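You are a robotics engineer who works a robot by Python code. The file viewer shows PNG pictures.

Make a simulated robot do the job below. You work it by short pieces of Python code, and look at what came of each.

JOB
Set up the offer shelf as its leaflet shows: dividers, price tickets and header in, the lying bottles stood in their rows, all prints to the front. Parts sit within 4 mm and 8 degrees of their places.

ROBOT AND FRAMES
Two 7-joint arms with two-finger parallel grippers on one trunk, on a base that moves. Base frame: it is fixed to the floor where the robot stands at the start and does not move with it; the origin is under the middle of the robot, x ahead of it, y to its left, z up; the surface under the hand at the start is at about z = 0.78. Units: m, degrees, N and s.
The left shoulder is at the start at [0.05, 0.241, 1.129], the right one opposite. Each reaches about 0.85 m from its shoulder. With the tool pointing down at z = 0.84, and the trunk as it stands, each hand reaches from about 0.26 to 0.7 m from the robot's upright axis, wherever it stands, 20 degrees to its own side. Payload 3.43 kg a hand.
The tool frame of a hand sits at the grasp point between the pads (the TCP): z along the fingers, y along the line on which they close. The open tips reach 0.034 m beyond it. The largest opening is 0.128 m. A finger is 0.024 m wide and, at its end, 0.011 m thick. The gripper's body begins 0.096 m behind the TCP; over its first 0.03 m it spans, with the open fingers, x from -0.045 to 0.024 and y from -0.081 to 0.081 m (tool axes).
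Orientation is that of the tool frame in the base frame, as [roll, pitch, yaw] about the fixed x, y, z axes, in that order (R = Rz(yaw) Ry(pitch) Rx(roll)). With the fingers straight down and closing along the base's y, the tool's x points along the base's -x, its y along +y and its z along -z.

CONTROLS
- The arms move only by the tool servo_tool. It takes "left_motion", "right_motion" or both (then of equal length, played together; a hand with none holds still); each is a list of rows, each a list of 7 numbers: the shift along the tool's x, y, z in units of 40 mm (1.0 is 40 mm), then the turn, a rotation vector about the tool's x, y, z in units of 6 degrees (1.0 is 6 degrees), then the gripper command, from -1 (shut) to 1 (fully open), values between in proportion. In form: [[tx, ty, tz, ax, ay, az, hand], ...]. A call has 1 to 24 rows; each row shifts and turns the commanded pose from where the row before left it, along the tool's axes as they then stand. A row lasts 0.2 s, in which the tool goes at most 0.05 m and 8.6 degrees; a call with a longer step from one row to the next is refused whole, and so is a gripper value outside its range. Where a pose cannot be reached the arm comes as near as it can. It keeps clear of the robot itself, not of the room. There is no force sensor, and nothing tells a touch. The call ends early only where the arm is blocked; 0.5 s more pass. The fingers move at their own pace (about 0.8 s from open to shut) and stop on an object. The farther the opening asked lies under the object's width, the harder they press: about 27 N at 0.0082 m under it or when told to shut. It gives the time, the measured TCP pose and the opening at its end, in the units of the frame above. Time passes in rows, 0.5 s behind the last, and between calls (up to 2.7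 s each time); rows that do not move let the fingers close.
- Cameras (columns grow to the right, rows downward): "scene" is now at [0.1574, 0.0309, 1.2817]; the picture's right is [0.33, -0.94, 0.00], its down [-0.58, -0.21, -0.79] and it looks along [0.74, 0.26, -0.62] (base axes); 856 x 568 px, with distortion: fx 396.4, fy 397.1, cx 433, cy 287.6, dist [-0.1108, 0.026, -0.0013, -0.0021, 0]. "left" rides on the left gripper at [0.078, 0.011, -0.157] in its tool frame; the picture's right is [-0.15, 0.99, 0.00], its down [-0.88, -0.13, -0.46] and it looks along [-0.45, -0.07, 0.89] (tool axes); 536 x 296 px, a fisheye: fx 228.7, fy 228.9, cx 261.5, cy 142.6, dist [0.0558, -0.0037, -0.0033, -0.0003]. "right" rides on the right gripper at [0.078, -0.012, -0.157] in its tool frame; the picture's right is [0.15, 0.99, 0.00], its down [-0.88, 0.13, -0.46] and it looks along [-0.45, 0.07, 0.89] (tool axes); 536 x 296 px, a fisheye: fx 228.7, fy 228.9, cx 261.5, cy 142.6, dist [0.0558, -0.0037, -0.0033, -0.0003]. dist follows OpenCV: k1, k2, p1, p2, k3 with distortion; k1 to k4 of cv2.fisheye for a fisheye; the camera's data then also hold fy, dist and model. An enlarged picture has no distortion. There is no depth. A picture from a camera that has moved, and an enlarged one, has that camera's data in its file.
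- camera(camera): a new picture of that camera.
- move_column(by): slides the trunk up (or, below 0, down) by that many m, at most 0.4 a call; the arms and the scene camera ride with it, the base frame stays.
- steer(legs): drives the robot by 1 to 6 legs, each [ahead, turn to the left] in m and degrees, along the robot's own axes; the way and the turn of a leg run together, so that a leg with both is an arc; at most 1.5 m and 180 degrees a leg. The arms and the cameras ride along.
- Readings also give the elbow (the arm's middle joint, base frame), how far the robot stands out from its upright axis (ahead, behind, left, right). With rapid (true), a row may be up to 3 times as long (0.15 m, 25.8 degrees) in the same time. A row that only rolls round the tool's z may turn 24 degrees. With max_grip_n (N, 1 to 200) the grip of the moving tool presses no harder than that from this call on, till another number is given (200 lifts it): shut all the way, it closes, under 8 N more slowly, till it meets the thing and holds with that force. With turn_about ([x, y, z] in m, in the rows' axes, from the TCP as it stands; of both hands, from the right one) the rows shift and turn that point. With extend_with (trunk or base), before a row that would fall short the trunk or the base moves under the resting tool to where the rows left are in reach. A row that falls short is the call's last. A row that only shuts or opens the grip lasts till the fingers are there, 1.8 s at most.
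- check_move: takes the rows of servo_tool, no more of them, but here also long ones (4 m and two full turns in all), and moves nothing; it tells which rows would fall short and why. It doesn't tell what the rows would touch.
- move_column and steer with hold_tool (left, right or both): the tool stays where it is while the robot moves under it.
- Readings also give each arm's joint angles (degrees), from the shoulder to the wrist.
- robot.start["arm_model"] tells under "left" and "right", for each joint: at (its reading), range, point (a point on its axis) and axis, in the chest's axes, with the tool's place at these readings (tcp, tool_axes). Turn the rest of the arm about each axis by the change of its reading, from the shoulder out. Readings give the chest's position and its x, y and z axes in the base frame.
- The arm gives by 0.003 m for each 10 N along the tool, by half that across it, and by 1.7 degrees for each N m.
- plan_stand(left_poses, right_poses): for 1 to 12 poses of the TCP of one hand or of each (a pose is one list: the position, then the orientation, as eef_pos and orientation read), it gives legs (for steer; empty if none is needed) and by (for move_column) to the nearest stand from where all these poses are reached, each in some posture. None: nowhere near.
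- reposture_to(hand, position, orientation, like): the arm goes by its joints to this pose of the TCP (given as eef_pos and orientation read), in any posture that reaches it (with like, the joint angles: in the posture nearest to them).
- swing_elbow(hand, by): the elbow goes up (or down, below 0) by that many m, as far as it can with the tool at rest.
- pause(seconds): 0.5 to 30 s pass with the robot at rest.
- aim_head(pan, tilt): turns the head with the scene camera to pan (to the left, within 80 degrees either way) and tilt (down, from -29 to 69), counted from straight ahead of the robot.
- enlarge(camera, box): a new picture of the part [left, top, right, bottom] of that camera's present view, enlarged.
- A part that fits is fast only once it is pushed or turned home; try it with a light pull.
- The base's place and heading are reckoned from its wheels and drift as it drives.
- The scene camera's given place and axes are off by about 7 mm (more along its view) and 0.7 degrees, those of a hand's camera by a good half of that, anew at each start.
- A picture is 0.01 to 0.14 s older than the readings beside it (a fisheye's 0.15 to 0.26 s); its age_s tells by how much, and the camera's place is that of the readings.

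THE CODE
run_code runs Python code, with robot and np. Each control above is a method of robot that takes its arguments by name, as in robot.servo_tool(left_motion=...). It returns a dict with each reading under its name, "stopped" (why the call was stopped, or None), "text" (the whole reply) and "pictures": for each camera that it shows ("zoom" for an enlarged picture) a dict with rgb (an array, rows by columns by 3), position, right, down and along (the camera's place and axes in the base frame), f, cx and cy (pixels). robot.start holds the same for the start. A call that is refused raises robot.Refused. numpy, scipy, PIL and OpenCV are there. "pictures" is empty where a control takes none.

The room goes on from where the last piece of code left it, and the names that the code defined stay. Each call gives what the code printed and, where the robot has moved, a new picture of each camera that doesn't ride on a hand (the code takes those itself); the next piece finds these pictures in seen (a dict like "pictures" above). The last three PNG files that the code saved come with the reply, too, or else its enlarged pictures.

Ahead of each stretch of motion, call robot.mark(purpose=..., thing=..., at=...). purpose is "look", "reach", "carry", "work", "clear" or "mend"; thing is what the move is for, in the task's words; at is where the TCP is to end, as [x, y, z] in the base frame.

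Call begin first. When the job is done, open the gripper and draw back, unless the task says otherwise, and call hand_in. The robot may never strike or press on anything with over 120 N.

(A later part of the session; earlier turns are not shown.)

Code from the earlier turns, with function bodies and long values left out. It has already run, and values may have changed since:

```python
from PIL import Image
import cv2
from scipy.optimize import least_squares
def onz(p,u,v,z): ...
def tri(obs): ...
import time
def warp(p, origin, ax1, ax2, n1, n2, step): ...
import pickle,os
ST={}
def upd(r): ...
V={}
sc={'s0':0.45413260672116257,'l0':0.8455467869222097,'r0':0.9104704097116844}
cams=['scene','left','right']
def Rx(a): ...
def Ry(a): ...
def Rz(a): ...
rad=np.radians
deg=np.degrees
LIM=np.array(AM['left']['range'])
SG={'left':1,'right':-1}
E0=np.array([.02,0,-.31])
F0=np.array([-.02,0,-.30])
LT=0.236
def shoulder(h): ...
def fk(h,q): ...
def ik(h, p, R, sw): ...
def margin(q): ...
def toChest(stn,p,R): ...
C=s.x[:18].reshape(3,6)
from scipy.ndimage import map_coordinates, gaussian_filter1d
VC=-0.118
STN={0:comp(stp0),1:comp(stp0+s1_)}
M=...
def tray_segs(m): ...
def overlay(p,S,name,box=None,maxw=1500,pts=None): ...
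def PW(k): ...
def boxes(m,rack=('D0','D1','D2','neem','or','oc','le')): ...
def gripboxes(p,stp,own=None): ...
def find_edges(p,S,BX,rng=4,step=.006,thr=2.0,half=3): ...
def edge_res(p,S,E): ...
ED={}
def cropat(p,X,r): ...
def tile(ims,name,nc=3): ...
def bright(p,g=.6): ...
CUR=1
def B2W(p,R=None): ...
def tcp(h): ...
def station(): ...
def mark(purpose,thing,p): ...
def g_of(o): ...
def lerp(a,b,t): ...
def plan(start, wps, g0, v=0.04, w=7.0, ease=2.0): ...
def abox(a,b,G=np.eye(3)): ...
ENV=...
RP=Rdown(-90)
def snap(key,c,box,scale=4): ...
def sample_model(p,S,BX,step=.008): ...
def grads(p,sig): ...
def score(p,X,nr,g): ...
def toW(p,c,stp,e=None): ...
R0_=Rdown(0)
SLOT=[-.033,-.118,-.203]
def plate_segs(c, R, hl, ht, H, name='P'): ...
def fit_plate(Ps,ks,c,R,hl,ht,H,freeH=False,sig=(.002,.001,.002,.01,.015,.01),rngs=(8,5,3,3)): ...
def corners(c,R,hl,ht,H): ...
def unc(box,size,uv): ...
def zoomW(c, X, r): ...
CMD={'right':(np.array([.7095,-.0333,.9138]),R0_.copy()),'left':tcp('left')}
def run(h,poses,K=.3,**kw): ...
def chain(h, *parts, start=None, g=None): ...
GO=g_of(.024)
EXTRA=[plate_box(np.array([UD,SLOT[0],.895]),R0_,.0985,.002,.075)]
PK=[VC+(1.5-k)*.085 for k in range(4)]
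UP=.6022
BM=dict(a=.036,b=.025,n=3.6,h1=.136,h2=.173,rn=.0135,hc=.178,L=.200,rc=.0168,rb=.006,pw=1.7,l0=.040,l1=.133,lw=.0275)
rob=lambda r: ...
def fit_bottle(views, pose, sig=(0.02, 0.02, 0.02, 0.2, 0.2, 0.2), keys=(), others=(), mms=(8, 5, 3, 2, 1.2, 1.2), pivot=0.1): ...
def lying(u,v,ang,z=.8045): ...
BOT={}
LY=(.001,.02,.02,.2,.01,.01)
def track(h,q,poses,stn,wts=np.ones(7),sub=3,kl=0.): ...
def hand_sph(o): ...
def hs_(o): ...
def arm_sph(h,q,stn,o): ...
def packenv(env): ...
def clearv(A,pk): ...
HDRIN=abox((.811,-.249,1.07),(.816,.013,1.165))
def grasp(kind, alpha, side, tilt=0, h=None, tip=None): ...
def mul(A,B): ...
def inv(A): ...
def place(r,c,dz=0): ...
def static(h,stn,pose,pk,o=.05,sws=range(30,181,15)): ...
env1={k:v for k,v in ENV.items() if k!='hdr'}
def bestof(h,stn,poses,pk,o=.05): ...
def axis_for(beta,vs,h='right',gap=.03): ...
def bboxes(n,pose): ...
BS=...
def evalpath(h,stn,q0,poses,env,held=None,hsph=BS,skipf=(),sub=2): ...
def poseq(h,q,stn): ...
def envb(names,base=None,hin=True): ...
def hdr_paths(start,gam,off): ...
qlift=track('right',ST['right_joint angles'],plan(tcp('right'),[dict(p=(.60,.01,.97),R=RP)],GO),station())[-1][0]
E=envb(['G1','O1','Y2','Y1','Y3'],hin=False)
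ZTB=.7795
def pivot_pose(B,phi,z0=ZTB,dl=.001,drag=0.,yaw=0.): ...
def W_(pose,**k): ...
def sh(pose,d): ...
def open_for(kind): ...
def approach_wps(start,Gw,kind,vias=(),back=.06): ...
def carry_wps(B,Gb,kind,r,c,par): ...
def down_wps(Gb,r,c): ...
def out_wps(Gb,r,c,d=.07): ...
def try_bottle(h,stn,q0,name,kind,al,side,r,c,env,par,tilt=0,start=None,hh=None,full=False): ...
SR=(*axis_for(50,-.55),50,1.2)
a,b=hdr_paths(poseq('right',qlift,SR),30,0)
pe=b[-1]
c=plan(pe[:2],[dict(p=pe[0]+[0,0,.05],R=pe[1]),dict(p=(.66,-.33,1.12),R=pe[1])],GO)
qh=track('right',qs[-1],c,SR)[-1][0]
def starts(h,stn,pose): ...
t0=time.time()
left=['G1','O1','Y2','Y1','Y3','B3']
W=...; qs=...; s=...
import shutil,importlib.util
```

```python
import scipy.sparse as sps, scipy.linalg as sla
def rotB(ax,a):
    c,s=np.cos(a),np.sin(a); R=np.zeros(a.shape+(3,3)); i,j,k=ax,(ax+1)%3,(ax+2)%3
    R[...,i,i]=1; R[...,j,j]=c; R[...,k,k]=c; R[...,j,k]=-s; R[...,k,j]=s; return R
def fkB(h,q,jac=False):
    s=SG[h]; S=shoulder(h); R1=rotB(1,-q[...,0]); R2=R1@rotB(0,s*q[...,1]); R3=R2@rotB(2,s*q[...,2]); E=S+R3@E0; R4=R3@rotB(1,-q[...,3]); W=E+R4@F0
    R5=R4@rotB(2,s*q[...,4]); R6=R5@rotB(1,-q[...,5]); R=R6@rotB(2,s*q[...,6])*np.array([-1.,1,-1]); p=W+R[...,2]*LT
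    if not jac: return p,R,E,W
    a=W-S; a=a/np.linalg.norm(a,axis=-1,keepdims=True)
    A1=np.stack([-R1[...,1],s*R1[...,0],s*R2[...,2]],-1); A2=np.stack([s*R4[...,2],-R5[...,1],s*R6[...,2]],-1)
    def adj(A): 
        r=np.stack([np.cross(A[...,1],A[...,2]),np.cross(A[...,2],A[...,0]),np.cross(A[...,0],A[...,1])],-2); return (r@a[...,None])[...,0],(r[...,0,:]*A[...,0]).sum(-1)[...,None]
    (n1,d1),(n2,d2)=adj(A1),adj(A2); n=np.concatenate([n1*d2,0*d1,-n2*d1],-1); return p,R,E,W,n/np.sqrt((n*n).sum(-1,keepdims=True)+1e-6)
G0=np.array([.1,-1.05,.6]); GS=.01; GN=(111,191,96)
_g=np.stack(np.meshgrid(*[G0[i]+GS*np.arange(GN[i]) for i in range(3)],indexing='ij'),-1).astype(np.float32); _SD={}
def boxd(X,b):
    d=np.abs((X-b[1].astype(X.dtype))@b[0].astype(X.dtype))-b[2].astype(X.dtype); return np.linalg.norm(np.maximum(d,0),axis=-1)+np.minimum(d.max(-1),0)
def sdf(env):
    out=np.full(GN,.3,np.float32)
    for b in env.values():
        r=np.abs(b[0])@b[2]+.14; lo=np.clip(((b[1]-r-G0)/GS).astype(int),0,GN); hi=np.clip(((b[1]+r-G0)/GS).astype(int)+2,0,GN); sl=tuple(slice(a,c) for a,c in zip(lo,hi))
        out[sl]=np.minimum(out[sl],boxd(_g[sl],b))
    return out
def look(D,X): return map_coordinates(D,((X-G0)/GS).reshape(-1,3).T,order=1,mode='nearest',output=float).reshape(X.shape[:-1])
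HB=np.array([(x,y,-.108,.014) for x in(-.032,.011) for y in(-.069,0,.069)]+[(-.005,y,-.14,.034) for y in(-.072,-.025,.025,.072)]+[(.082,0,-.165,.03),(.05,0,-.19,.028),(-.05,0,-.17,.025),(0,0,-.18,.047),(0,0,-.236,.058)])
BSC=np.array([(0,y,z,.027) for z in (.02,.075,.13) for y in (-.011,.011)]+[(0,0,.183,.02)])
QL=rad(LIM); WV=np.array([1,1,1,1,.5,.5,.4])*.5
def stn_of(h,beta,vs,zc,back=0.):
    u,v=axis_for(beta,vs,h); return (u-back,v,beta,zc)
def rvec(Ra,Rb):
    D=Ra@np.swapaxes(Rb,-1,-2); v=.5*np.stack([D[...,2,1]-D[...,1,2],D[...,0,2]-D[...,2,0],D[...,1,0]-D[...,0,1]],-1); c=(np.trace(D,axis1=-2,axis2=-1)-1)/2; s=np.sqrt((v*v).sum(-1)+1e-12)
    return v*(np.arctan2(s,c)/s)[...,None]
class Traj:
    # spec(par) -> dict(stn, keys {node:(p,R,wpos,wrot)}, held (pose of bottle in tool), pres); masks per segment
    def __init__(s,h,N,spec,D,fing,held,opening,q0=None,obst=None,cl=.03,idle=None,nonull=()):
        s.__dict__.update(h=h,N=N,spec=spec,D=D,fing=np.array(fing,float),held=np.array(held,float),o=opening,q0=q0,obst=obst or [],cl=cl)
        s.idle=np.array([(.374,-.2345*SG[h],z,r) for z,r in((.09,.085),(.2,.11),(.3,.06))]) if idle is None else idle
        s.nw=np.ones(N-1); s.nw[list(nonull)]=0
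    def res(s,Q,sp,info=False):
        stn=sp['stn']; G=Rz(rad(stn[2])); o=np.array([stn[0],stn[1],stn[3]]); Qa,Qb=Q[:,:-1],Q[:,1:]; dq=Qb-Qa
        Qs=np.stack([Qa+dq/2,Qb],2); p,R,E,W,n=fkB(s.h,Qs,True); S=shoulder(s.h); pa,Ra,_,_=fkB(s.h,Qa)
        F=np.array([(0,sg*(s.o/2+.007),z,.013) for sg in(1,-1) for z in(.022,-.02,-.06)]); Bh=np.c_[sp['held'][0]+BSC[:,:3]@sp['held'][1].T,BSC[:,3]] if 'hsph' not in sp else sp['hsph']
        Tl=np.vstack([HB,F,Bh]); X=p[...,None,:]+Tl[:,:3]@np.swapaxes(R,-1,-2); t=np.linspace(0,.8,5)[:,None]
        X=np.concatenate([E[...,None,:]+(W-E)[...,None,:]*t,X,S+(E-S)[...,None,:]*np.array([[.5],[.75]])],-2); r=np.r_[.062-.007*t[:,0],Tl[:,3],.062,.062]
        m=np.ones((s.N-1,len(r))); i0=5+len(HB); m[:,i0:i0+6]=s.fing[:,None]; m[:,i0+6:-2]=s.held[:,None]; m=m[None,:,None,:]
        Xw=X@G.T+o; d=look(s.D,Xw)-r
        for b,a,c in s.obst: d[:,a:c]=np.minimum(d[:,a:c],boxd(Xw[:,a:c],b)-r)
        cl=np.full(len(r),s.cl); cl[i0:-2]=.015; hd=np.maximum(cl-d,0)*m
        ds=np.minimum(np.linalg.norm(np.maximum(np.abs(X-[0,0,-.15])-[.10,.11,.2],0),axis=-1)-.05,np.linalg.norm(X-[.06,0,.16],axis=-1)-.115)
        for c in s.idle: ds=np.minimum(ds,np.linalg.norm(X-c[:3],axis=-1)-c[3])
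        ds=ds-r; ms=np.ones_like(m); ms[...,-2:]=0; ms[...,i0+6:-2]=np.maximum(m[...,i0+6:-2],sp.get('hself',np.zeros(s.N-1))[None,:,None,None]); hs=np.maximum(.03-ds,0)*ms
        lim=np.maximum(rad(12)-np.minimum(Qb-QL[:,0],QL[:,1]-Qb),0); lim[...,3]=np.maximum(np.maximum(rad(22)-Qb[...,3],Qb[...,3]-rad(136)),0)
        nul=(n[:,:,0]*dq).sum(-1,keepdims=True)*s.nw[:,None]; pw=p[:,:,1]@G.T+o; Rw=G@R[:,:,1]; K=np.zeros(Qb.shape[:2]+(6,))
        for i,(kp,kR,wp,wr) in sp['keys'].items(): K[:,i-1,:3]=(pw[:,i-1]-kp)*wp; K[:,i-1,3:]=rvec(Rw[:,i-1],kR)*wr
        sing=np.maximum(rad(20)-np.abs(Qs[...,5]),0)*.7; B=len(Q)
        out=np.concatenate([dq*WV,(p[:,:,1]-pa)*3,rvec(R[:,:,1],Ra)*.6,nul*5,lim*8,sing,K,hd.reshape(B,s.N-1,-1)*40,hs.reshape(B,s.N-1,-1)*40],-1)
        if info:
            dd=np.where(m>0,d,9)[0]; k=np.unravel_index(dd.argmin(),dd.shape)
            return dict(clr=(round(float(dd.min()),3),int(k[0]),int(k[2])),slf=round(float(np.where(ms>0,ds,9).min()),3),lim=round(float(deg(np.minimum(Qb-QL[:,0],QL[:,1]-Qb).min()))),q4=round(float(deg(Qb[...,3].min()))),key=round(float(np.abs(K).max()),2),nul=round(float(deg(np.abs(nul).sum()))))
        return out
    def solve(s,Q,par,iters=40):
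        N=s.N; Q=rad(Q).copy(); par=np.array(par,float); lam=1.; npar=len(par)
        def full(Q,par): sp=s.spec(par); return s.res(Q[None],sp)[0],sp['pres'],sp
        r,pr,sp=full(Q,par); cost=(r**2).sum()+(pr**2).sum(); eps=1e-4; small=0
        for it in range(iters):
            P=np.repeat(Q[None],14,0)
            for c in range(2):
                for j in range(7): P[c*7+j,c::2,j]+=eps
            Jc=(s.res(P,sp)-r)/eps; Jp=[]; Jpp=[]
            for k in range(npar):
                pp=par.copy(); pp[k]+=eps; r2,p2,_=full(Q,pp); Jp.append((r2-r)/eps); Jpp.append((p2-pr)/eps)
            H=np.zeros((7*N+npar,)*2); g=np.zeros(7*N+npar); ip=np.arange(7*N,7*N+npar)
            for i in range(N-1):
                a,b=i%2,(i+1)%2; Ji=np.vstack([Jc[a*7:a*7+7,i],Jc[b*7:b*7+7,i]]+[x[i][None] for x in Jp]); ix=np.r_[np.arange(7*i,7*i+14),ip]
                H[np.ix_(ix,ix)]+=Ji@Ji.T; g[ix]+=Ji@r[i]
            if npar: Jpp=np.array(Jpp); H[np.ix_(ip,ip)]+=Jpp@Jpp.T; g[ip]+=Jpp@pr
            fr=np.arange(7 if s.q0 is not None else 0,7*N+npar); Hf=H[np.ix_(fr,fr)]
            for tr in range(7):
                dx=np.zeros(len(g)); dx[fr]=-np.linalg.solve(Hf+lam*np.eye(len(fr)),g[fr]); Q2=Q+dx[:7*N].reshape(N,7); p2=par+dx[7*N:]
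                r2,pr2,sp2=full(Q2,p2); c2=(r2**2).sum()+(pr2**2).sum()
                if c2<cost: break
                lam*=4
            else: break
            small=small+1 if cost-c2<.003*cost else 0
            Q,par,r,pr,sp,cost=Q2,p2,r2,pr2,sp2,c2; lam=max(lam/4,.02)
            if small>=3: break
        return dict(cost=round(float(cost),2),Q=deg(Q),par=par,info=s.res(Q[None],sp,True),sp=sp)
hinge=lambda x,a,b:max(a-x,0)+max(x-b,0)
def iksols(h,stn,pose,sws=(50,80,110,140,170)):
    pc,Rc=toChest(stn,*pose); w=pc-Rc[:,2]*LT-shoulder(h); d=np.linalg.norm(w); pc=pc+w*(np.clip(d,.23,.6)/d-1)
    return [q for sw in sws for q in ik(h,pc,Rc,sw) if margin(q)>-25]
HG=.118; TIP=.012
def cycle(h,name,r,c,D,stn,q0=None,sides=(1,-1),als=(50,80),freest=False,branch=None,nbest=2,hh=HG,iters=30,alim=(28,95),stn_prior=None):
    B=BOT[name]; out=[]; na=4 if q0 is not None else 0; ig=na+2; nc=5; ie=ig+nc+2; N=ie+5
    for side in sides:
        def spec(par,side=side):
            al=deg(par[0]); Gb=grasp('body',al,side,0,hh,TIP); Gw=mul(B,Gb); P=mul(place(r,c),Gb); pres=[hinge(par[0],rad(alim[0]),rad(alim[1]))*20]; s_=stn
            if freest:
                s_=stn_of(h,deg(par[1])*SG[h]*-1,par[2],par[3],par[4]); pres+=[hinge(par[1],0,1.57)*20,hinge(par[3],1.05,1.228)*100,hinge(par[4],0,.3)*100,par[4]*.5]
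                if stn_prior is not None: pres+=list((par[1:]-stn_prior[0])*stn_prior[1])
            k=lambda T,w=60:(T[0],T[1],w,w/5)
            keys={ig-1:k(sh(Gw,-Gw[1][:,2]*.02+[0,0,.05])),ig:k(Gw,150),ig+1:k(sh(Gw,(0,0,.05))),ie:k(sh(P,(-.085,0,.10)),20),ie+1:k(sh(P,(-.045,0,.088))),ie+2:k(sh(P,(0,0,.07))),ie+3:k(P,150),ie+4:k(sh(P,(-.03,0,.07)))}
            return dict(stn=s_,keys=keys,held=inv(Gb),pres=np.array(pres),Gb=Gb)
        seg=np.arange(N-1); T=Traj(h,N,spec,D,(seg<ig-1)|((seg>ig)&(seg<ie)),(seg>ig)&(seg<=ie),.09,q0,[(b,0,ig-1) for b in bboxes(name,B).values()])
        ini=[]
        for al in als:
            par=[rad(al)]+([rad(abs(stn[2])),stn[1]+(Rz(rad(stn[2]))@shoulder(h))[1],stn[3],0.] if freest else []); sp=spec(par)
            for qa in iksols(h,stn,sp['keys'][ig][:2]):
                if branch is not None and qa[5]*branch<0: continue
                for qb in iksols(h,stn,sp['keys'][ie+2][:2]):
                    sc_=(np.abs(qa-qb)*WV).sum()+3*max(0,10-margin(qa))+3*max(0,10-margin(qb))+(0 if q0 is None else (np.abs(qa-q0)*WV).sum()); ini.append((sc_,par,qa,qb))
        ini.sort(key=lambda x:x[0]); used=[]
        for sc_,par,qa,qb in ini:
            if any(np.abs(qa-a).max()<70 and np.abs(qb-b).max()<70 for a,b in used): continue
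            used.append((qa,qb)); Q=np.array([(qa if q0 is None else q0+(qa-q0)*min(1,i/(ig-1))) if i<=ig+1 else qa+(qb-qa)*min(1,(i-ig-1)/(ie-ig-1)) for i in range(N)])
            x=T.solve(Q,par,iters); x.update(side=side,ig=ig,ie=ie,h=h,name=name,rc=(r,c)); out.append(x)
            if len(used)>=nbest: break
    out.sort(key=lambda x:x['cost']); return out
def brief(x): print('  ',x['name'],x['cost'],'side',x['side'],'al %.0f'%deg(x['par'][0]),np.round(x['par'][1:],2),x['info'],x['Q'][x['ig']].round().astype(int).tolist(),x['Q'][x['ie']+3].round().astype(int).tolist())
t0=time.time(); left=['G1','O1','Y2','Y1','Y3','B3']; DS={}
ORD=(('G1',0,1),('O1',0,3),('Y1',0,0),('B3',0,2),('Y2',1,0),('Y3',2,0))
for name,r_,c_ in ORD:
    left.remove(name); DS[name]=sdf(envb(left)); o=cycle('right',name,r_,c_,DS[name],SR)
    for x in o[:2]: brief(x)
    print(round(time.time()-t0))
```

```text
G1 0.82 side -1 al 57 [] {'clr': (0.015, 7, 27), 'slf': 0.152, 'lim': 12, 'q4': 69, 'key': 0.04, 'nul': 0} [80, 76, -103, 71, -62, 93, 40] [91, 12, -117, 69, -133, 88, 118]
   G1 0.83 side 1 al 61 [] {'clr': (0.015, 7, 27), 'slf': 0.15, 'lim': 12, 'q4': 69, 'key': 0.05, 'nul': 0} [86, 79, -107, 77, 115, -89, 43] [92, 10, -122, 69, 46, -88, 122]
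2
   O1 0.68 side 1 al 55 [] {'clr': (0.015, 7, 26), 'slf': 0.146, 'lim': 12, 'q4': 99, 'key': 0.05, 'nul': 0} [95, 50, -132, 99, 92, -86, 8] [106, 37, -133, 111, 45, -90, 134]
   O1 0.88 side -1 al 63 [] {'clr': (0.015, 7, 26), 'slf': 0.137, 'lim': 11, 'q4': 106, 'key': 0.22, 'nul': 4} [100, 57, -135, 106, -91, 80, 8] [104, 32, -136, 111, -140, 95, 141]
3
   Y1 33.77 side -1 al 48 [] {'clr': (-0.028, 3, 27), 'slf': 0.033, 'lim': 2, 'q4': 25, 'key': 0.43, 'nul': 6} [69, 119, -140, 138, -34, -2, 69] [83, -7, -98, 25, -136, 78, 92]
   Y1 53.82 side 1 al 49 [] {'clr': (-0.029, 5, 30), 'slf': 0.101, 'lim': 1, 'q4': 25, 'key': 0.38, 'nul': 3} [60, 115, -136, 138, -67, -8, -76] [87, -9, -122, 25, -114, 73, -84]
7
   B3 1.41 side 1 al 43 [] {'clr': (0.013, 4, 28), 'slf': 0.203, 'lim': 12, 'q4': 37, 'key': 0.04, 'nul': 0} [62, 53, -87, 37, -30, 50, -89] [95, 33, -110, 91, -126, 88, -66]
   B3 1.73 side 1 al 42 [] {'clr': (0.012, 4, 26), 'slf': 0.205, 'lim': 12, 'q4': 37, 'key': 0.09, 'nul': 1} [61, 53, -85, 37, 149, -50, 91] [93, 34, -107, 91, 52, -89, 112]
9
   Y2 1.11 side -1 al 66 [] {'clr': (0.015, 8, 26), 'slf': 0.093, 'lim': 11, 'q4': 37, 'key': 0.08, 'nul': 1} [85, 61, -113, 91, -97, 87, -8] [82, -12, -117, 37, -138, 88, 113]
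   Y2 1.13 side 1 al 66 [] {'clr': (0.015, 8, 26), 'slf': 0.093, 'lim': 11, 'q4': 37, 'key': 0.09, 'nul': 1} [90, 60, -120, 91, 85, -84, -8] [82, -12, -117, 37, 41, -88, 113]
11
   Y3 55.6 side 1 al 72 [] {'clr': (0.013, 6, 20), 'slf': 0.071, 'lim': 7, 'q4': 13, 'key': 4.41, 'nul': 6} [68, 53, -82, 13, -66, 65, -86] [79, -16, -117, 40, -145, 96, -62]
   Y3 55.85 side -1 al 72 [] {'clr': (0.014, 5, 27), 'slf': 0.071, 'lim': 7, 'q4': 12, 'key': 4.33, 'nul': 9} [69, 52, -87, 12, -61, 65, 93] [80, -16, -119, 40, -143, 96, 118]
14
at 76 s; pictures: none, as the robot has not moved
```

```python
t0=time.time()
for name,r_,c_,s_ in (('Y1',0,0,stn_of('right',20,-.4,1.2)),('Y3',2,0,stn_of('right',80,-.5,1.12))):
    for x in cycle('right',name,r_,c_,DS[name],s_,freest=True,nbest=1)[:2]: brief(x)
ORDL=(('B2',0,2),('G3',1,1),('O2',1,3),('B1',1,2),('O3',2,3),('G2',2,1)); left=[o[0] for o in ORDL]
for name,r_,c_ in ORDL:
    left.remove(name); DS[name]=sdf(envb(left))
    for x in cycle('left',name,r_,c_,DS[name],stn_of('left',-65,.3,1.22),freest=True,als=(60,85),alim=(28,110))[:2]: brief(x)
    print(round(time.time()-t0))
```

```text
Y1 1.15 side -1 al 69 [ 0.38 -0.27  1.11  0.18] {'clr': (0.015, 7, 27), 'slf': 0.184, 'lim': 18, 'q4': 86, 'key': 0.05, 'nul': 0} [117, 110, -119, 91, 101, -84, -83] [101, 21, -123, 86, 29, -72, -67]
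   Y1 1.25 side 1 al 69 [ 0.24 -0.23  1.16  0.05] {'clr': (0.014, 6, 27), 'slf': 0.063, 'lim': 9, 'q4': 101, 'key': 0.04, 'nul': 0} [122, 126, -122, 101, 92, -90, 87] [106, 12, -133, 113, 28, -88, 135]
   Y3 2.86 side 1 al 61 [ 1.57 -0.59  1.06 -0.  ] {'clr': (0.014, 6, 27), 'slf': 0.177, 'lim': 12, 'q4': 21, 'key': 0.3, 'nul': 2} [158, 102, -98, 21, -121, 92, -82] [101, 15, -132, 34, -111, 95, -75]
   Y3 7.36 side -1 al 70 [ 1.57 -0.58  1.07 -0.01] {'clr': (-0.018, 7, 31), 'slf': 0.176, 'lim': 11, 'q4': 21, 'key': 0.34, 'nul': 1} [158, 100, -115, 21, -114, 90, 103] [98, 12, -135, 34, -116, 96, 109]
   B2 2.34 side -1 al 75 [1.18 0.38 1.15 0.05] {'clr': (-0.001, 7, 24), 'slf': 0.203, 'lim': 12, 'q4': 39, 'key': 0.16, 'nul': 0} [90, 88, -104, 42, -65, 76, 106] [84, 14, -119, 39, -145, 84, 112]
   B2 2.38 side -1 al 75 [1.27 0.38 1.16 0.05] {'clr': (-0.001, 7, 24), 'slf': 0.211, 'lim': 12, 'q4': 36, 'key': 0.17, 'nul': 1} [100, 95, -113, 44, 113, -75, -72] [83, 17, -117, 36, 35, -83, -69]
6
   G3 2.37 side 1 al 80 [1.21 0.46 1.23 0.03] {'clr': (0.013, 6, 28), 'slf': 0.163, 'lim': 12, 'q4': 29, 'key': 0.1, 'nul': 1} [83, 91, -123, 58, -73, 48, 36] [76, 1, -135, 29, -135, 87, -57]
   G3 2.93 side 1 al 77 [1.57 0.48 1.23 0.  ] {'clr': (0.014, 6, 28), 'slf': 0.193, 'lim': 11, 'q4': 22, 'key': 0.14, 'nul': 3} [88, 120, -123, 78, 87, -48, -125] [74, 14, -126, 22, 46, -88, 119]
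9
   O2 2.03 side 1 al 65 [ 1.18  0.27  1.22 -0.  ] {'clr': (0.013, 6, 23), 'slf': 0.183, 'lim': 12, 'q4': 45, 'key': 0.07, 'nul': 1} [80, 72, -123, 45, 149, -49, 105] [92, 9, -135, 59, 59, -89, 129]
   O2 2.47 side -1 al 66 [ 1.2   0.3   1.22 -0.  ] {'clr': (0.013, 6, 24), 'slf': 0.184, 'lim': 12, 'q4': 42, 'key': 0.07, 'nul': 1} [81, 69, -126, 42, 152, -49, -74] [85, 7, -126, 45, 51, -89, -59]
13
   B1 33.37 side 1 al 53 [1.29 0.4  1.22 0.08] {'clr': (-0.034, 6, 32), 'slf': 0.029, 'lim': 8, 'q4': 22, 'key': 0.15, 'nul': 4} [54, 116, -129, 127, 102, 14, 137] [74, 14, -70, 22, 16, -78, 92]
   B1 42.22 side 1 al 57 [1.25 0.38 1.22 0.13] {'clr': (-0.034, 7, 26), 'slf': 0.076, 'lim': 8, 'q4': 22, 'key': 0.75, 'nul': 6} [18, 112, -97, 119, -98, -21, -12] [76, 16, -90, 22, -150, 72, -85]
17
   O3 3.05 side 1 al 83 [ 1.3   0.33  1.16 -0.  ] {'clr': (0.008, 6, 26), 'slf': 0.149, 'lim': 10, 'q4': 22, 'key': 0.25, 'nul': 4} [93, 75, -134, 30, 130, -77, 22] [79, -7, -136, 22, 48, -94, 116]
   O3 6.05 side 1 al 84 [ 1.26  0.33  1.16 -0.  ] {'clr': (-0.015, 6, 32), 'slf': 0.143, 'lim': 10, 'q4': 22, 'key': 0.23, 'nul': 6} [90, 74, -131, 30, 130, -76, 22] [78, -9, -136, 22, 47, -94, 117]
21
   G2 2.68 side 1 al 85 [ 1.57  0.5   1.17 -0.  ] {'clr': (0.013, 4, 32), 'slf': 0.171, 'lim': 9, 'q4': 21, 'key': 0.32, 'nul': 3} [78, 82, -118, 27, -51, 76, -151] [77, 7, -135, 21, -130, 96, -62]
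   G2 13.54 side 1 al 84 [ 1.57  0.49  1.2  -0.  ] {'clr': (-0.016, 5, 26), 'slf': 0.174, 'lim': 8, 'q4': 21, 'key': 0.4, 'nul': 7} [58, 79, -102, 22, 132, -75, 25] [75, 7, -135, 21, 50, -95, 121]
25
at 76 s; pictures: none, as the robot has not moved
```

```python
OCC=[ENV['leaf'],ENV['hdr'],ENV['hstand']]
def vw(k): return PW(k),boxes(M,())+gripboxes(V[k],STN[V[k]['stn']])+OCC
P1=PW('r1'); Ps1=PW('s1')
ims=[overlay(bright(P1,.7),{},None,cropat(P1,(1.0,-.38,.82),130),500),overlay(bright(Ps1,.7),{},None,cropat(Ps1,(1.02,-.44,.83),130),500),overlay(bright(PW('s0'),.7),{},None,cropat(PW('s0'),(1.02,-.42,.83),130),500)]
tile(ims,'z1.png'); bx3=[cropat(P1,(1.0,-.38,.82),130),cropat(Ps1,(1.02,-.44,.83),130),cropat(PW('s0'),(1.02,-.42,.83),130)]
```

```text
at 76 s; pictures: z1.png
```

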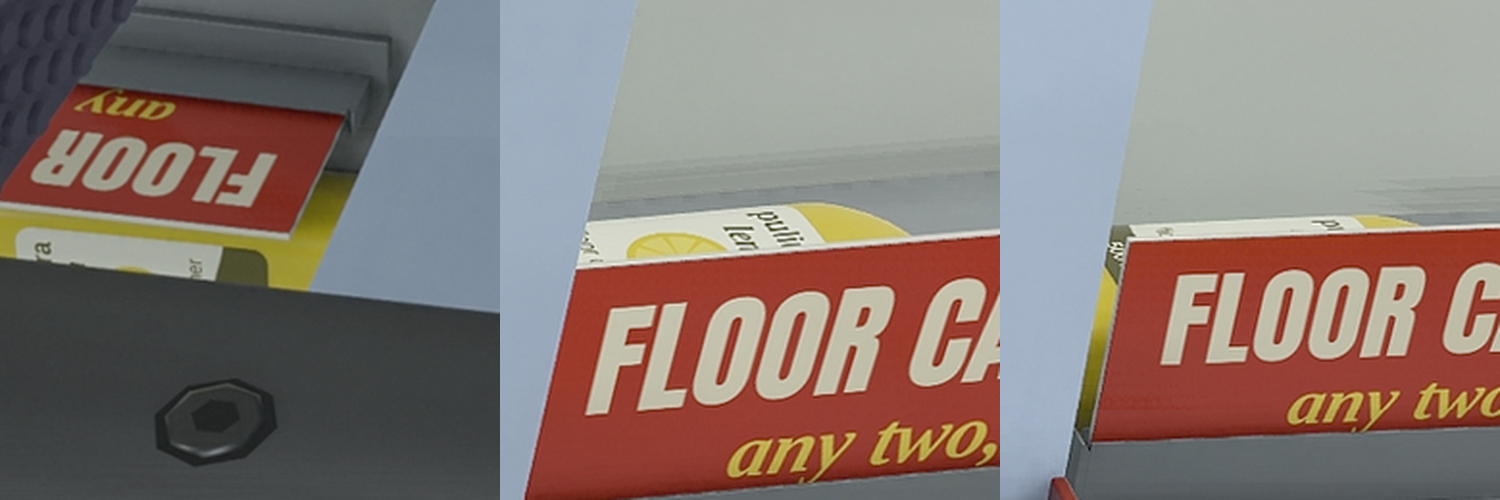

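```python
for uv in ((17,227),(268,251)): print(onz(P1,*unc(bx3[0],500,uv),.8275))
print(onz(Ps1,*unc(bx3[1],500,(293,206)),.8275))
print('hdr top L',tri([(P1,*unc(bx3[0],500,(291,238))),(PW('s0'),*unc(bx3[2],500,(127,239)))]))
HD=fit_plate([PW('s0'),PW('s1'),P1],['s0','s1','r1'],np.array([.945,-.4805,.8725]),RP,.13,.0015,.06,sig=(.003,.003,.003,.01,.01,.01)); print(corners(*HD))
```

```text
[ 0.9938 -0.462   0.8275]
[ 0.9919 -0.371   0.8275]
[ 1.0461 -0.4631  0.8275]
hdr top L (array([ 0.9433, -0.3478,  0.8753]), [0.0003, 0.0003])
 plate shift mm [ 3.3 -3.4 -2.5] deg [ 1.51  0.32 -0.41] H 0.06 [(110, 0.4), (83, 0.36), (31, 0.28)]
[[ 0.9407 -0.3473  0.8757]
 [ 0.9425 -0.6072  0.8743]
 [ 0.9391 -0.3469  0.8157]
 [ 0.941  -0.6069  0.8143]]
at 76 s; pictures: none, as the robot has not moved
```

```python
BOT['Y3']=lying(1.019,-.334,-90)
HP=np.array([.943,-.478,.875]); HS=np.array([.8133,VC,1.16])
def hdr_grasp(gam,off):
    R=Rx(gam)@RP; return np.array([0,off,-.02])-R[:,2]*.016,R
def hcycle(stn,q0=None,D=None):
    h='right'; na=4 if q0 is not None else 0; ig=na+2; ie=ig+6; N=ie+3
    def spec(par):
        d,R=hdr_grasp(par[0],par[1]); k=lambda p,w=60:(p,R,w,w/5)
        keys={ig-1:k(HP+d+[0,0,.07]),ig:k(HP+d,150),ig+1:k(HP+d+[0,0,.05]),ie:k(HS+d+[0,0,.05]),ie+1:k(HS+d,150),ie+2:k(HS+d+[0,0,.05])}
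        pts=np.array([(0,y,z) for y in np.linspace(-.12,.12,7) for z in(-.075,)]); hs=np.c_[(pts-d)@R,np.full(7,.014)]
        return dict(stn=stn,keys=keys,hsph=hs,held=(np.zeros(3),np.eye(3)),pres=np.array([hinge(par[0],-.1,.7)*20,par[0]*.5,par[1]*8,hinge(par[1],-.08,.05)*100]))
    seg=np.arange(N-1); T=Traj(h,N,spec,D,(seg<ig-1)|((seg>ig)&(seg<ie)),(seg>ig)&(seg<ie),.03,q0,[(ENV['hdr'],0,ig-1)])
    par=[.4,-.02]; sp=spec(par); ini=[((np.abs(qa-qb)*WV).sum()+3*max(0,10-margin(qa))+3*max(0,10-margin(qb))+(0 if q0 is None else (np.abs(qa-q0)*WV).sum()),qa,qb) for qa in iksols(h,stn,sp['keys'][ig][:2]) if qa[5]>0 for qb in iksols(h,stn,sp['keys'][ie][:2])]
    _,qa,qb=min(ini,key=lambda x:x[0]); Q=np.array([(qa if q0 is None else q0+(qa-q0)*min(1,i/(ig-1))) if i<=ig+1 else qa+(qb-qa)*min(1,(i-ig-1)/(ie-ig-1)) for i in range(N)])
    x=T.solve(Q,par); x.update(side=0,ig=ig,ie=ie-2,h=h,name='hdr'); return x
DH=sdf(envb(['G1','O1','Y2','Y1','Y3','B3'],hin=False))
left=['G1','O1','Y2','Y1','Y3','B3']; ORD=(('G1',0,1),('O1',0,3),('Y2',0,0),('B3',0,2),('Y3',1,0))
for name,r_,c_ in ORD: left.remove(name); DS[name]=sdf(envb(left))
_grasp=grasp; TILT=0
def grasp(kind,alpha,side,tilt=0,h=None,tip=None): return _grasp(kind,alpha,side,tilt or TILT,h,tip)
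t0=time.time()
for beta,vs,zc in ((50,-.55,1.2),(65,-.56,1.13),(65,-.56,1.19),(85,-.56,1.10),(85,-.56,1.17)):
    s_=stn_of('right',beta,vs,zc); x=hcycle(s_,D=DH); line=[('hdr',x['cost'],x['par'].round(2).tolist())]
    for name,r_,c_ in ORD:
        o=[]
        for TILT in ((0,) if name!='Y3' else (0,10,-10)): o+=[dict(x,tilt=TILT) for x in cycle('right',name,r_,c_,DS[name],s_,nbest=1,branch=1,iters=20)]
        TILT=0; x=min(o,key=lambda x:x['cost']); line.append((name,x['cost'],x['side'],round(deg(x['par'][0])),x['tilt']))
    print(beta,vs,zc,line,round(time.time()-t0))
```

```text
50 -0.55 1.2 [('hdr', 0.69, [0.44, -0.0]), ('G1', 0.82, -1, 57, 0), ('O1', 0.88, -1, 63, 0), ('Y2', 1.11, -1, 65, 0), ('B3', 1.44, 1, 43, 0), ('Y3', 45.28, -1, 68, 10)] 7
65 -0.56 1.13 [('hdr', 0.76, [0.61, -0.01]), ('G1', 3.68, 1, 71, 0), ('O1', 1.58, -1, 59, 0), ('Y2', 3.38, -1, 80, 0), ('B3', 3.35, 1, 42, 0), ('Y3', 18.18, 1, 70, 0)] 15
65 -0.56 1.19 [('hdr', 0.77, [0.53, -0.01]), ('G1', 0.83, 1, 63, 0), ('O1', 1.36, -1, 60, 0), ('Y2', 1.11, -1, 66, 0), ('B3', 2.66, 1, 43, 0), ('Y3', 3.58, 1, 77, 10)] 22
85 -0.56 1.1 [('hdr', 0.77, [0.58, -0.0]), ('G1', 2.01, 1, 64, 0), ('O1', 0.84, -1, 63, 0), ('Y2', 10.28, -1, 81, 0), ('B3', 1.73, 1, 42, 0), ('Y3', 2.79, -1, 67, 10)] 30
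85 -0.56 1.17 [('hdr', 0.7, [0.46, -0.0]), ('G1', 1.66, -1, 66, 0), ('O1', 0.8, -1, 64, 0), ('Y2', 1.15, -1, 70, 0), ('B3', 1.92, -1, 39, 0), ('Y3', 1.98, 1, 56, 10)] 36
at 76 s; pictures: none, as the robot has not moved
```

```python
z=zoomW('scene',(.45,-.77,.05),45); p=PW(z); overlay(bright(p,.8),{'a':((.42,-.72,0),(.42,-.82,0)),'b':((.46,-.72,0),(.46,-.82,0)),'c':((.40,-.75,0),(.5,-.75,0))},'z1.png',None,700)
sp=PW(dict(robot.camera(camera='scene')['pictures']['scene'],cam='scene',stn=1))
for uv in ((100,533),(300,508),(600,447),(800,409)): print(onz(sp,*uv,.7795))
im=warp(bright(PW('r2'),.8),[.45,.15,.7795],[0,-1,0],[-1,0,0],700,260,.0005).copy()
for j in range(0,260,40): cv2.line(im,(0,j),(700,j),(255,255,0),1); cv2.putText(im,'%.2f'%(.45-j*.0005),(2,j+12),0,.4,(255,0,0),1)
Image.fromarray(im).save('z2.png'); print(station())
```

```text
[0.404  0.3147 0.7795]
[0.4081 0.0882 0.7795]
[ 0.4225 -0.272   0.7795]
[ 0.4147 -0.5746  0.7795]
[ 0.1356 -0.0392 -0.016   1.1297]
at 76 s; pictures: z1.png, z2.png
```

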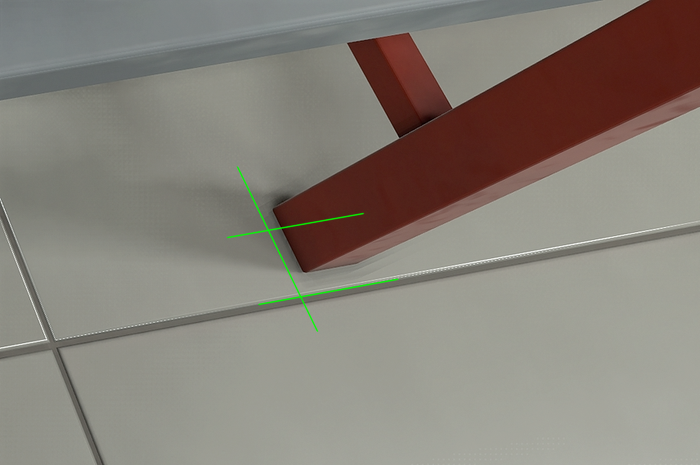

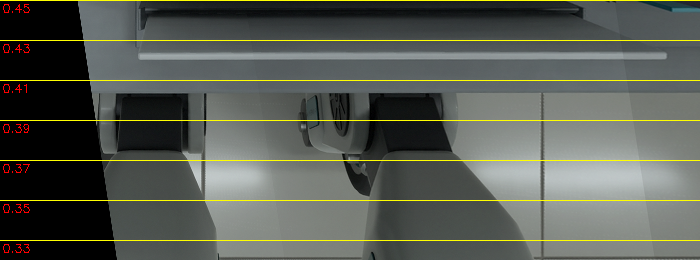

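```python
M.update(lu0=.6105,lz0=.784,lu1=.760,lz1=1.044,lvR=.121,lvL=.541,ly=0.,te=.404,tL=.585)
def leaf_segs(m):
    f=lambda t,v:np.array([m['lu0']+(m['lu1']-m['lu0'])*t-m['ly']*(v-.33),v,m['lz0']+(m['lz1']-m['lz0'])*t]); L,R=m['lvL'],m['lvR']
    return dict(lfT=(f(1,L),f(1,R)),lfB=(f(0,L),f(0,R)),lfL=(f(0,L),f(1,L)),lfR=(f(0,R),f(1,R)))
def table_segs(m): return {'te%d'%i:((m['te'],a,m['zt']),(m['te'],a-.35,m['zt'])) for i,a in enumerate((.58,.23,-.12,-.47))}
base6=list(sc)
def rleaf(m,P,c,st):
    S={**leaf_segs(m),**table_segs(m)}; return np.concatenate([edge_res(P[k],S,EL[k])/1.2 for k in P])
Psave={k:PW(k) for k in base6+['r2']}
for rng in (9,6,4,3):
    EL={k:find_edges(Psave[k],{**leaf_segs(M),**table_segs(M)},boxes(M)+gripboxes(V[k],STN[V[k]['stn']]),rng) for k in Psave}
    ks=['lu0','lz0','lu1','lz1','lvR','lvL','ly','te']; x0=np.array([M[k] for k in ks])
    x=least_squares(lambda x:np.r_[rob(rleaf({**M,**dict(zip(ks,x))},Psave,None,None)),(x-x0)/.01],x0,x_scale=.001).x; M.update(zip(ks,x))
print({k:round(float(M[k]),4) for k in ks},{k:round(float(np.median(np.abs(edge_res(Psave[k],{**leaf_segs(M),**table_segs(M)},EL[k])))),2) for k in Psave})
def placed_segs():
    S={}
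    for k in range(3): S.update({n:v for n,v in plate_segs(np.array([.7095,SLOT[k],.8945]),R0_,.0975,.0014,.07,'d%d'%k).items() if n[2]=='t'})
    for k in range(4): S.update({n:v for n,v in plate_segs(np.array([UP,PK[k],.870]),RP,.033,.001,.028,'k%d'%k).items() if n[2]=='t'})
    return S
def curS(m): return {**tray_segs(m),**leaf_segs(m),**table_segs(m),**placed_segs()}
la=np.arctan2(M['lz1']-M['lz0'],M['lu1']-M['lu0']); ll=np.hypot(M['lz1']-M['lz0'],M['lu1']-M['lu0'])
ENV['leaf']=(Ry(-la),np.array([(M['lu0']+M['lu1'])/2+.0015,(M['lvL']+M['lvR'])/2,(M['lz0']+M['lz1'])/2-.001]),np.array([ll/2,(M['lvL']-M['lvR'])/2,.002])); ENV['table']=abox((.404,-.83,.74),(1.15,.585,.779))
env1.update(leaf=ENV['leaf'],table=ENV['table']); EXTRA.append(ENV['leaf'])
def armboxes(st,stp):
    B=[]; G=Rz(stp[2]); CH=np.array(st['chest axes']).T
    for h in SG:
        p,R,E,W=fk(h,np.array(st[h+'_joint angles'])); f=lambda x:G@(CH@x+st['chest position'])+[stp[0],stp[1],0]
        for a,b,r in ((shoulder(h),E,.07),(E,W,.062)):
            a,b=f(a),f(b); z=(b-a)/np.linalg.norm(b-a); x=np.cross(z,[.1,.2,1]); x/=np.linalg.norm(x); B.append((np.stack([x,np.cross(z,x),z],1),(a+b)/2,np.array([r,r,np.linalg.norm(b-a)/2+.05])))
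    return B
def allB(p,stp=None,skip=()):
    stp=STN[p['stn']] if stp is None else stp; B=boxes(M,())+gripboxes(p,stp)+EXTRA
    if p['cam']=='scene': B+=armboxes(p['st'],stp)
    for n,q in BOT.items():
        if n not in skip: B+=list(bboxes(n,q).values())
    return B
def reloc(keys,span=.025,yspan=3.5):
    s0=STN[CUR].copy(); c=B2W(ST['chest position'])[:2]
    def st_(d): a=d[2]; t=Rz(a)[:2,:2]@(s0[:2]-c)+c+d[:2]; return np.array([t[0],t[1],s0[2]+a])
    Pf=lambda k,d:toW(V[k],C[cams.index(V[k]['cam'])],st_(d)); d=np.zeros(3); S=curS(M)
    for sig,sp,ys,n in ((8,span,yspan,11),(4,span/4,yspan/4,7),(2,span/12,yspan/12,5)):
        dat=[]
        for k in keys:
            p=Pf(k,d); X,nr=sample_model(p,S,allB(V[k],st_(d))); g=grads(p,sig*p['f']/1200); dat.append((k,X,nr,[x*sig/2 for x in g]))
        a=np.linspace(-1,1,n); d=max((d+np.array([x*sp,y*sp,rad(ys)*z]) for x in a for y in a for z in a),key=lambda d:sum(score(Pf(k,d),X,nr,g)*len(X) for k,X,nr,g in dat))
    for rng in (6,4,3):
        Es={k:find_edges(Pf(k,d),S,allB(V[k],st_(d)),rng) for k in keys}; n=len(keys)
        Pe=lambda x,i,k:toW(V[k],C[cams.index(V[k]['cam'])],st_(x[:3]),x[3+6*i:9+6*i])
        x=least_squares(lambda x:np.r_[rob(np.concatenate([edge_res(Pe(x,i,k),S,Es[k]) for i,k in enumerate(keys)])/.8),x[3:]/np.tile([.0008]*3+[.002]*3,n)],np.r_[d,np.zeros(6*n)],x_scale=.001).x; d=x[:3]
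    STN[CUR]=st_(d)
    for i,k in enumerate(keys): V[k]['e']=x[3+6*i:9+6*i]; ED[k]=Es[k]; r=edge_res(PW(k),S,Es[k]); print(' ',k,'n',len(r),'med',np.median(np.abs(r)).round(2),'e',(V[k]['e']*1e3).round(1))
    print(' reloc shift mm',(d[:2]*1e3).round(1),'deg %.2f'%deg(d[2]),'station',station())
    for h in SG: CMD[h]=tcp(h)
def newstn():
    global CUR
    STN[max(STN)+1]=STN[CUR].copy(); CUR=max(STN)
    for h in SG: CMD[h]=tcp(h)
p0=CMD['right'][0]; mark('clear','lemon price ticket',(.585,p0[1],.95))
run('right',chain('right',GO,[dict(p=(p0[0],p0[1],.915),R=RP,b=.01,v=.025),dict(p=(.585,p0[1],.95),R=RP)]))
mark('reach','header',HP)
upd(robot.move_column(by=.04)); r=upd(robot.steer(legs=[[0,92.5]])); print(r['stopped'],r['robot x, y, heading'])
r=upd(robot.aim_head(pan=-52,tilt=42)); newstn(); print(station())
```

```text
{'lu0': 0.6098, 'lz0': 0.7852, 'lu1': 0.7609, 'lz1': 1.0448, 'lvR': 0.1207, 'lvL': 0.5414, 'ly': -0.0014, 'te': 0.403} {'s0': 0.21, 'l0': 0.18, 'r0': 0.22, 's1': 0.2, 'r1': 0.15, 'l1': 0.24, 'r2': 1.65}
right t 78.0 p [0.5835 0.0114 0.9485] z [ 0.005  0.    -1.   ] x [-0.002  1.    -0.   ] open 0.0238 q [108, 2, -103, 80, -70, 82, -16] sw 111 chest z 1.1301 stopped None
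   rows 6 err mm [-1.5 -1.3 -1.5] deg [ 0.   -0.3   0.12]
None [0.1402, 0.0291, 121.0]
[ 0.1371 -0.038  96.7351  1.1676]
at 85 s; pictures: scene
```

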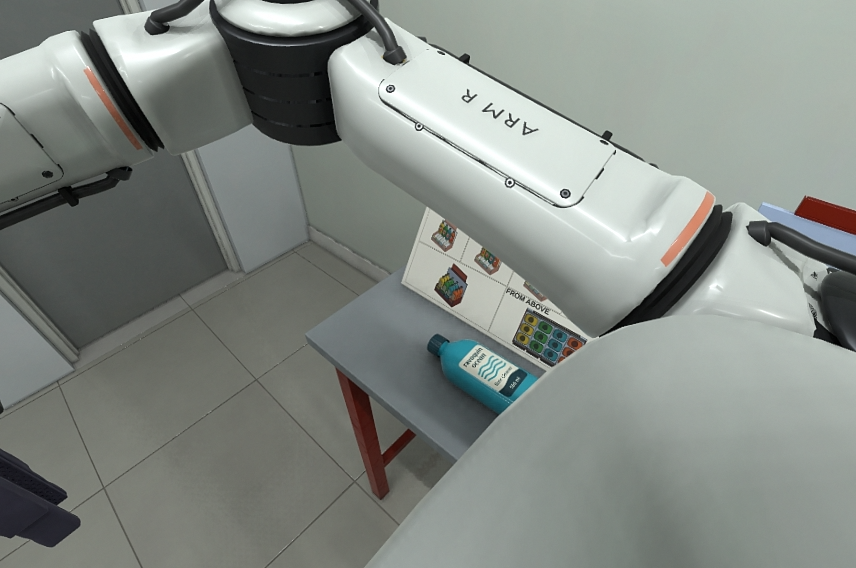

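```python
snap('sa','scene',[290,190,610,480],3); snap('ra','right',[330,0,480,220],2)
reloc(['sa','ra'])
tile([overlay(PW('sa'),curS(M),None,None,700),overlay(bright(PW('ra'),.7),curS(M),None,None,600)],'z1.png',2)
print(fit_bottle([(PW('sa'),allB(V['sa'],skip=('B1',)))],BOT['B1'],LY)[0]-BOT['B1'][0])
```

```text
Traceback (most recent call last):
  File "code72", line 46, in reloc
    a=np.linspace(-1,1,n); d=max((d+np.array([x*sp,y*sp,rad(ys)*z]) for x in a for y in a for z in a),key=lambda d:sum(score(Pf(k,d),X,nr,g)*len(X) for k,X,nr,g in dat))
                             ~~~^^^^^^^^^^^^^^^^^^^^^^^^^^^^^^^^^^^^^^^^^^^^^^^^^^^^^^^^^^^^^^^^^^^^^^^^^^^^^^^^^^^^^^^^^^^^^^^^^^^^^^^^^^^^^^^^^^^^^^^^^^^^^^^^^^^^^^^^^
  File "code72", line 46, in <lambda>
    a=np.linspace(-1,1,n); d=max((d+np.array([x*sp,y*sp,rad(ys)*z]) for x in a for y in a for z in a),key=lambda d:sum(score(Pf(k,d),X,nr,g)*len(X) for k,X,nr,g in dat))
                                                                                                                   ~~~^^^^^^^^^^^^^^^^^^^^^^^^^^^^^^^^^^^^^^^^^^^^^^^^^^
  File "code72", line 46, in <genexpr>
    a=np.linspace(-1,1,n); d=max((d+np.array([x*sp,y*sp,rad(ys)*z]) for x in a for y in a for z in a),key=lambda d:sum(score(Pf(k,d),X,nr,g)*len(X) for k,X,nr,g in dat))
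                                                                                                                       ~~~~~^^^^^^^^^^^^^^^^
  File "code25", line 15, in score
    uv=proj(p,X).astype(np.float32)[None]; gx=cv2.remap(g[0],uv[...,0],uv[...,1],1)[0]; gy=cv2.remap(g[1],uv[...,0],uv[...,1],1)[0]
                                              ~~~~~~~~~^^^^^^^^^^^^^^^^^^^^^^^^^^^^
cv2.error: OpenCV(4.12.0) /io/opencv/modules/imgproc/src/imgwarp.cpp:1703: error: (-215:Assertion failed) !_map1.empty() in function 'remap'
at 85 s; pictures: 318_zoom.png, 320_zoom.png, 321_zoom.png
```

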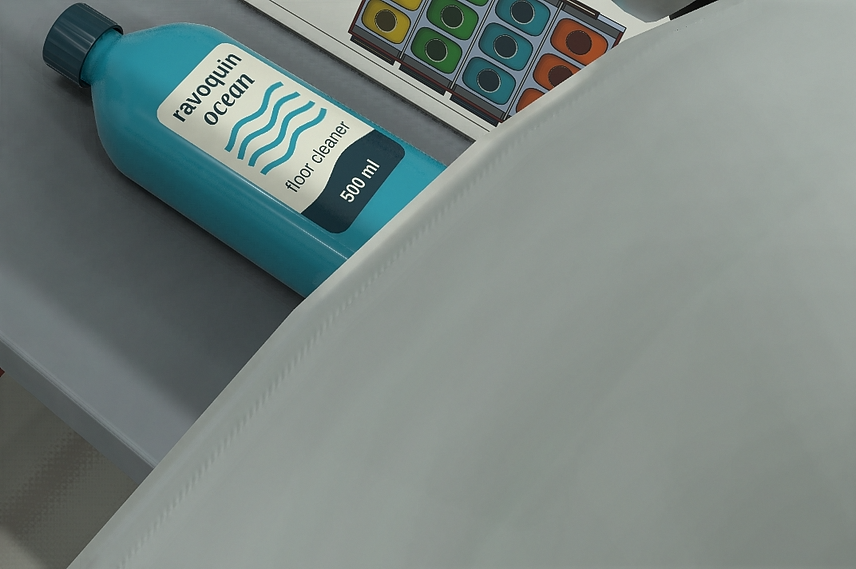

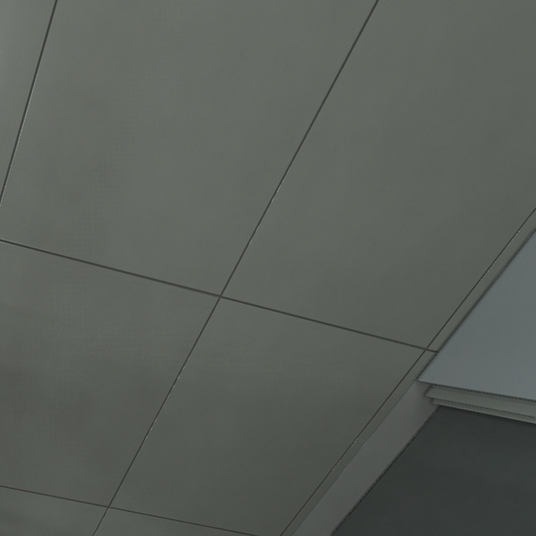

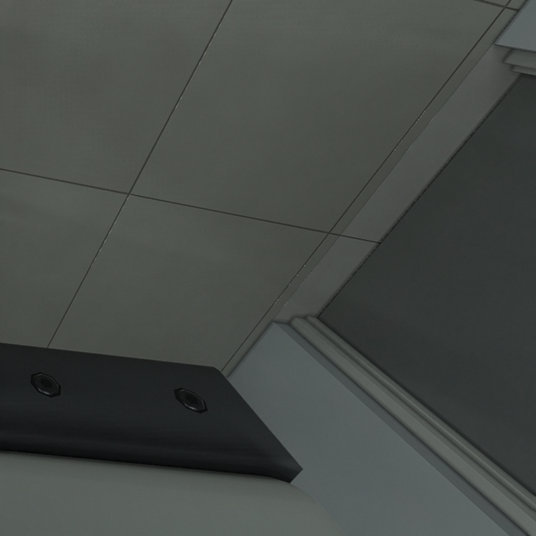

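```python
def wide(key,c):
    z=dict(robot.enlarge(camera=c,box=[0,0,536,296])['pictures']['zoom']); z.update(cam=c,st={k:v for k,v in ST.items() if k not in('text','arm_model')},stn=CUR,e=np.zeros(6),rgb=np.asarray(z['rgb']).astype(np.uint8)); V[key]=z; return PW(key)
reloc(['sa']); wide('rw','right')
tile([overlay(PW('sa'),curS(M),None,None,700),overlay(bright(PW('rw'),.7),{**leaf_segs(M),**table_segs(M)},None,None,750)],'z1.png',2)
print(fit_bottle([(PW('sa'),allB(V['sa'],skip=('B1',)))],BOT['B1'],LY)[0]-BOT['B1'][0])
```

```text
numpy/_core/fromnumeric.py:3860: RuntimeWarning: Mean of empty slice.
  return _methods._mean(a, axis=axis, dtype=dtype,
numpy/_core/_methods.py:144: RuntimeWarning: invalid value encountered in scalar divide
  ret = ret.dtype.type(ret / rcount)
  sa n 0 med nan e [0. 0. 0. 0. 0. 0.]
 reloc shift mm [    3.6 -2188.8] deg -3.21 station [ 0.1407 -2.2269 93.5292  1.1676]
Traceback (most recent call last):
  File "code74", line 6, in <module>
    print(fit_bottle([(PW('sa'),allB(V['sa'],skip=('B1',)))],BOT['B1'],LY)[0]-BOT['B1'][0])
          ~~~~~~~~~~^^^^^^^^^^^^^^^^^^^^^^^^^^^^^^^^^^^^^^^^^^^^^^^^^^^^^^
  File "code59", line 72, in fit_bottle
    x=least_squares(f,x,x_scale=np.r_[[.001]*3,[.01]*3,np.abs(x0[6:])*.05],max_nfev=15).x
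      ~~~~~~~~~~~~~^^^^^^^^^^^^^^^^^^^^^^^^^^^^^^^^^^^^^^^^^^^^^^^^^^^^^^^^^^^^^^^^^^^^
  File "code59", line 71, in f
    return np.r_[rob(np.concatenate(r)),x[:6]/sig,(x[6:]-x0[6:])/(np.abs(x0[6:])*.2)]
                     ~~~~~~~~~~~~~~^^^
ValueError: need at least one array to concatenate
at 85 s; pictures: z1.png
```

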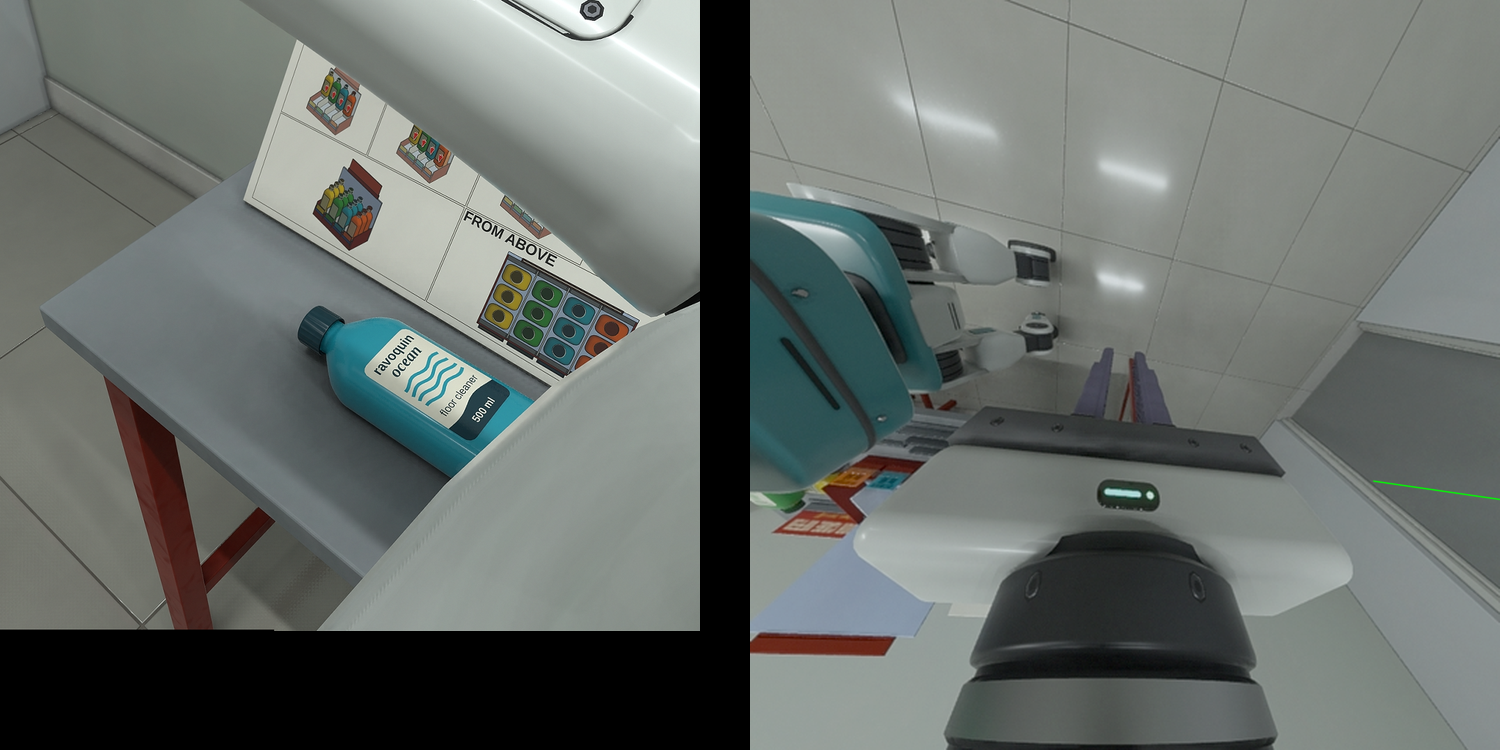

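```python
M['tL']=float(np.mean([onz(PW('l1'),u,v,.7795)[1] for u,v in ((1192,90),(1160,270),(1132,440))])); print(M['tL'])
def table_segs(m): 
    S={'te%d'%i:((m['te'],a,m['zt']),(m['te'],a-.35,m['zt'])) for i,a in enumerate((.58,.23,-.12,-.47))}; S['tL']=((m['te'],m['tL'],m['zt']),(.61,m['tL'],m['zt'])); S['tL2']=((.82,m['tL'],m['zt']),(1.14,m['tL'],m['zt'])); return S
def reloc(keys,span=.025,yspan=4.5,arm=True):
    s0=STN[CUR].copy(); c=B2W(ST['chest position'])[:2]
    def st_(d): a=d[2]; t=Rz(a)[:2,:2]@(s0[:2]-c)+c+d[:2]; return np.array([t[0],t[1],s0[2]+a])
    Pf=lambda k,d:toW(V[k],C[cams.index(V[k]['cam'])],st_(d)); d=np.zeros(3); S=curS(M)
    BB=lambda k,d:allB(V[k],st_(d)) if arm else boxes(M,())+EXTRA
    for sig,sp,ys,n in ((8,span,yspan,11),(4,span/4,yspan/4,7),(2,span/12,yspan/12,5)):
        dat=[]
        for k in keys:
            p=Pf(k,d); X,nr=sample_model(p,S,BB(k,d)); g=grads(p,max(1,sig*p['f']/1200))
            if len(X): dat.append((k,X,nr,[x*sig/2 for x in g]))
        a=np.linspace(-1,1,n); d=max((d+np.array([x*sp,y*sp,rad(ys)*z]) for x in a for y in a for z in a),key=lambda d:sum(score(Pf(k,d),X,nr,g)*len(X) for k,X,nr,g in dat))
    for rng in (6,4,3):
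        Es={k:find_edges(Pf(k,d),S,BB(k,d),rng) for k in keys}; n=len(keys)
        Pe=lambda x,i,k:toW(V[k],C[cams.index(V[k]['cam'])],st_(x[:3]),x[3+6*i:9+6*i])
        x=least_squares(lambda x:np.r_[rob(np.concatenate([edge_res(Pe(x,i,k),S,Es[k]) for i,k in enumerate(keys)])/.8),x[3:]/np.tile([.0008]*3+[.002]*3,n),x[:3]/[span,span,rad(yspan)]],np.r_[d,np.zeros(6*n)],x_scale=.001).x; d=x[:3]
    STN[CUR]=st_(d)
    for i,k in enumerate(keys): V[k]['e']=x[3+6*i:9+6*i]; ED[k]=Es[k]; r=edge_res(PW(k),S,Es[k]); print(' ',k,'n',len(r),'med',np.median(np.abs(np.r_[r,0])).round(2),'e',(V[k]['e']*1e3).round(1))
    print(' reloc shift mm',(d[:2]*1e3).round(1),'deg %.2f'%deg(d[2]),'station',station())
    for h in SG: CMD[h]=tcp(h)
STN[CUR]=STN[1].copy(); reloc(['sa'],.012,arm=False)
tile([overlay(PW('sa'),curS(M),None,None,600),overlay(bright(PW('rw'),.7),{**tray_segs(M),**table_segs(M)},None,(0,200,260,480),520)],'z1.png',2)
print(fit_bottle([(PW('sa'),[])],BOT['B1'],LY)[0]-BOT['B1'][0])
```

```text
0.581347247550836
  sa n 67 med 0.05 e [ 0.   0.  -0.2 -0.2  1.  -0. ]
 reloc shift mm [2.2 3.5] deg -3.40 station [ 0.1394 -0.0346 93.3324  1.1676]
 bottle bottom [0.5293 0.1836 0.8029] cap [0.5251 0.3725 0.8034] axis [-0.022  1.     0.003] label [ 0.005 -0.003  1.   ] [(157, 0.16)]
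[ 0.0003  0.0017 -0.0008]
at 85 s; pictures: z1.png
```

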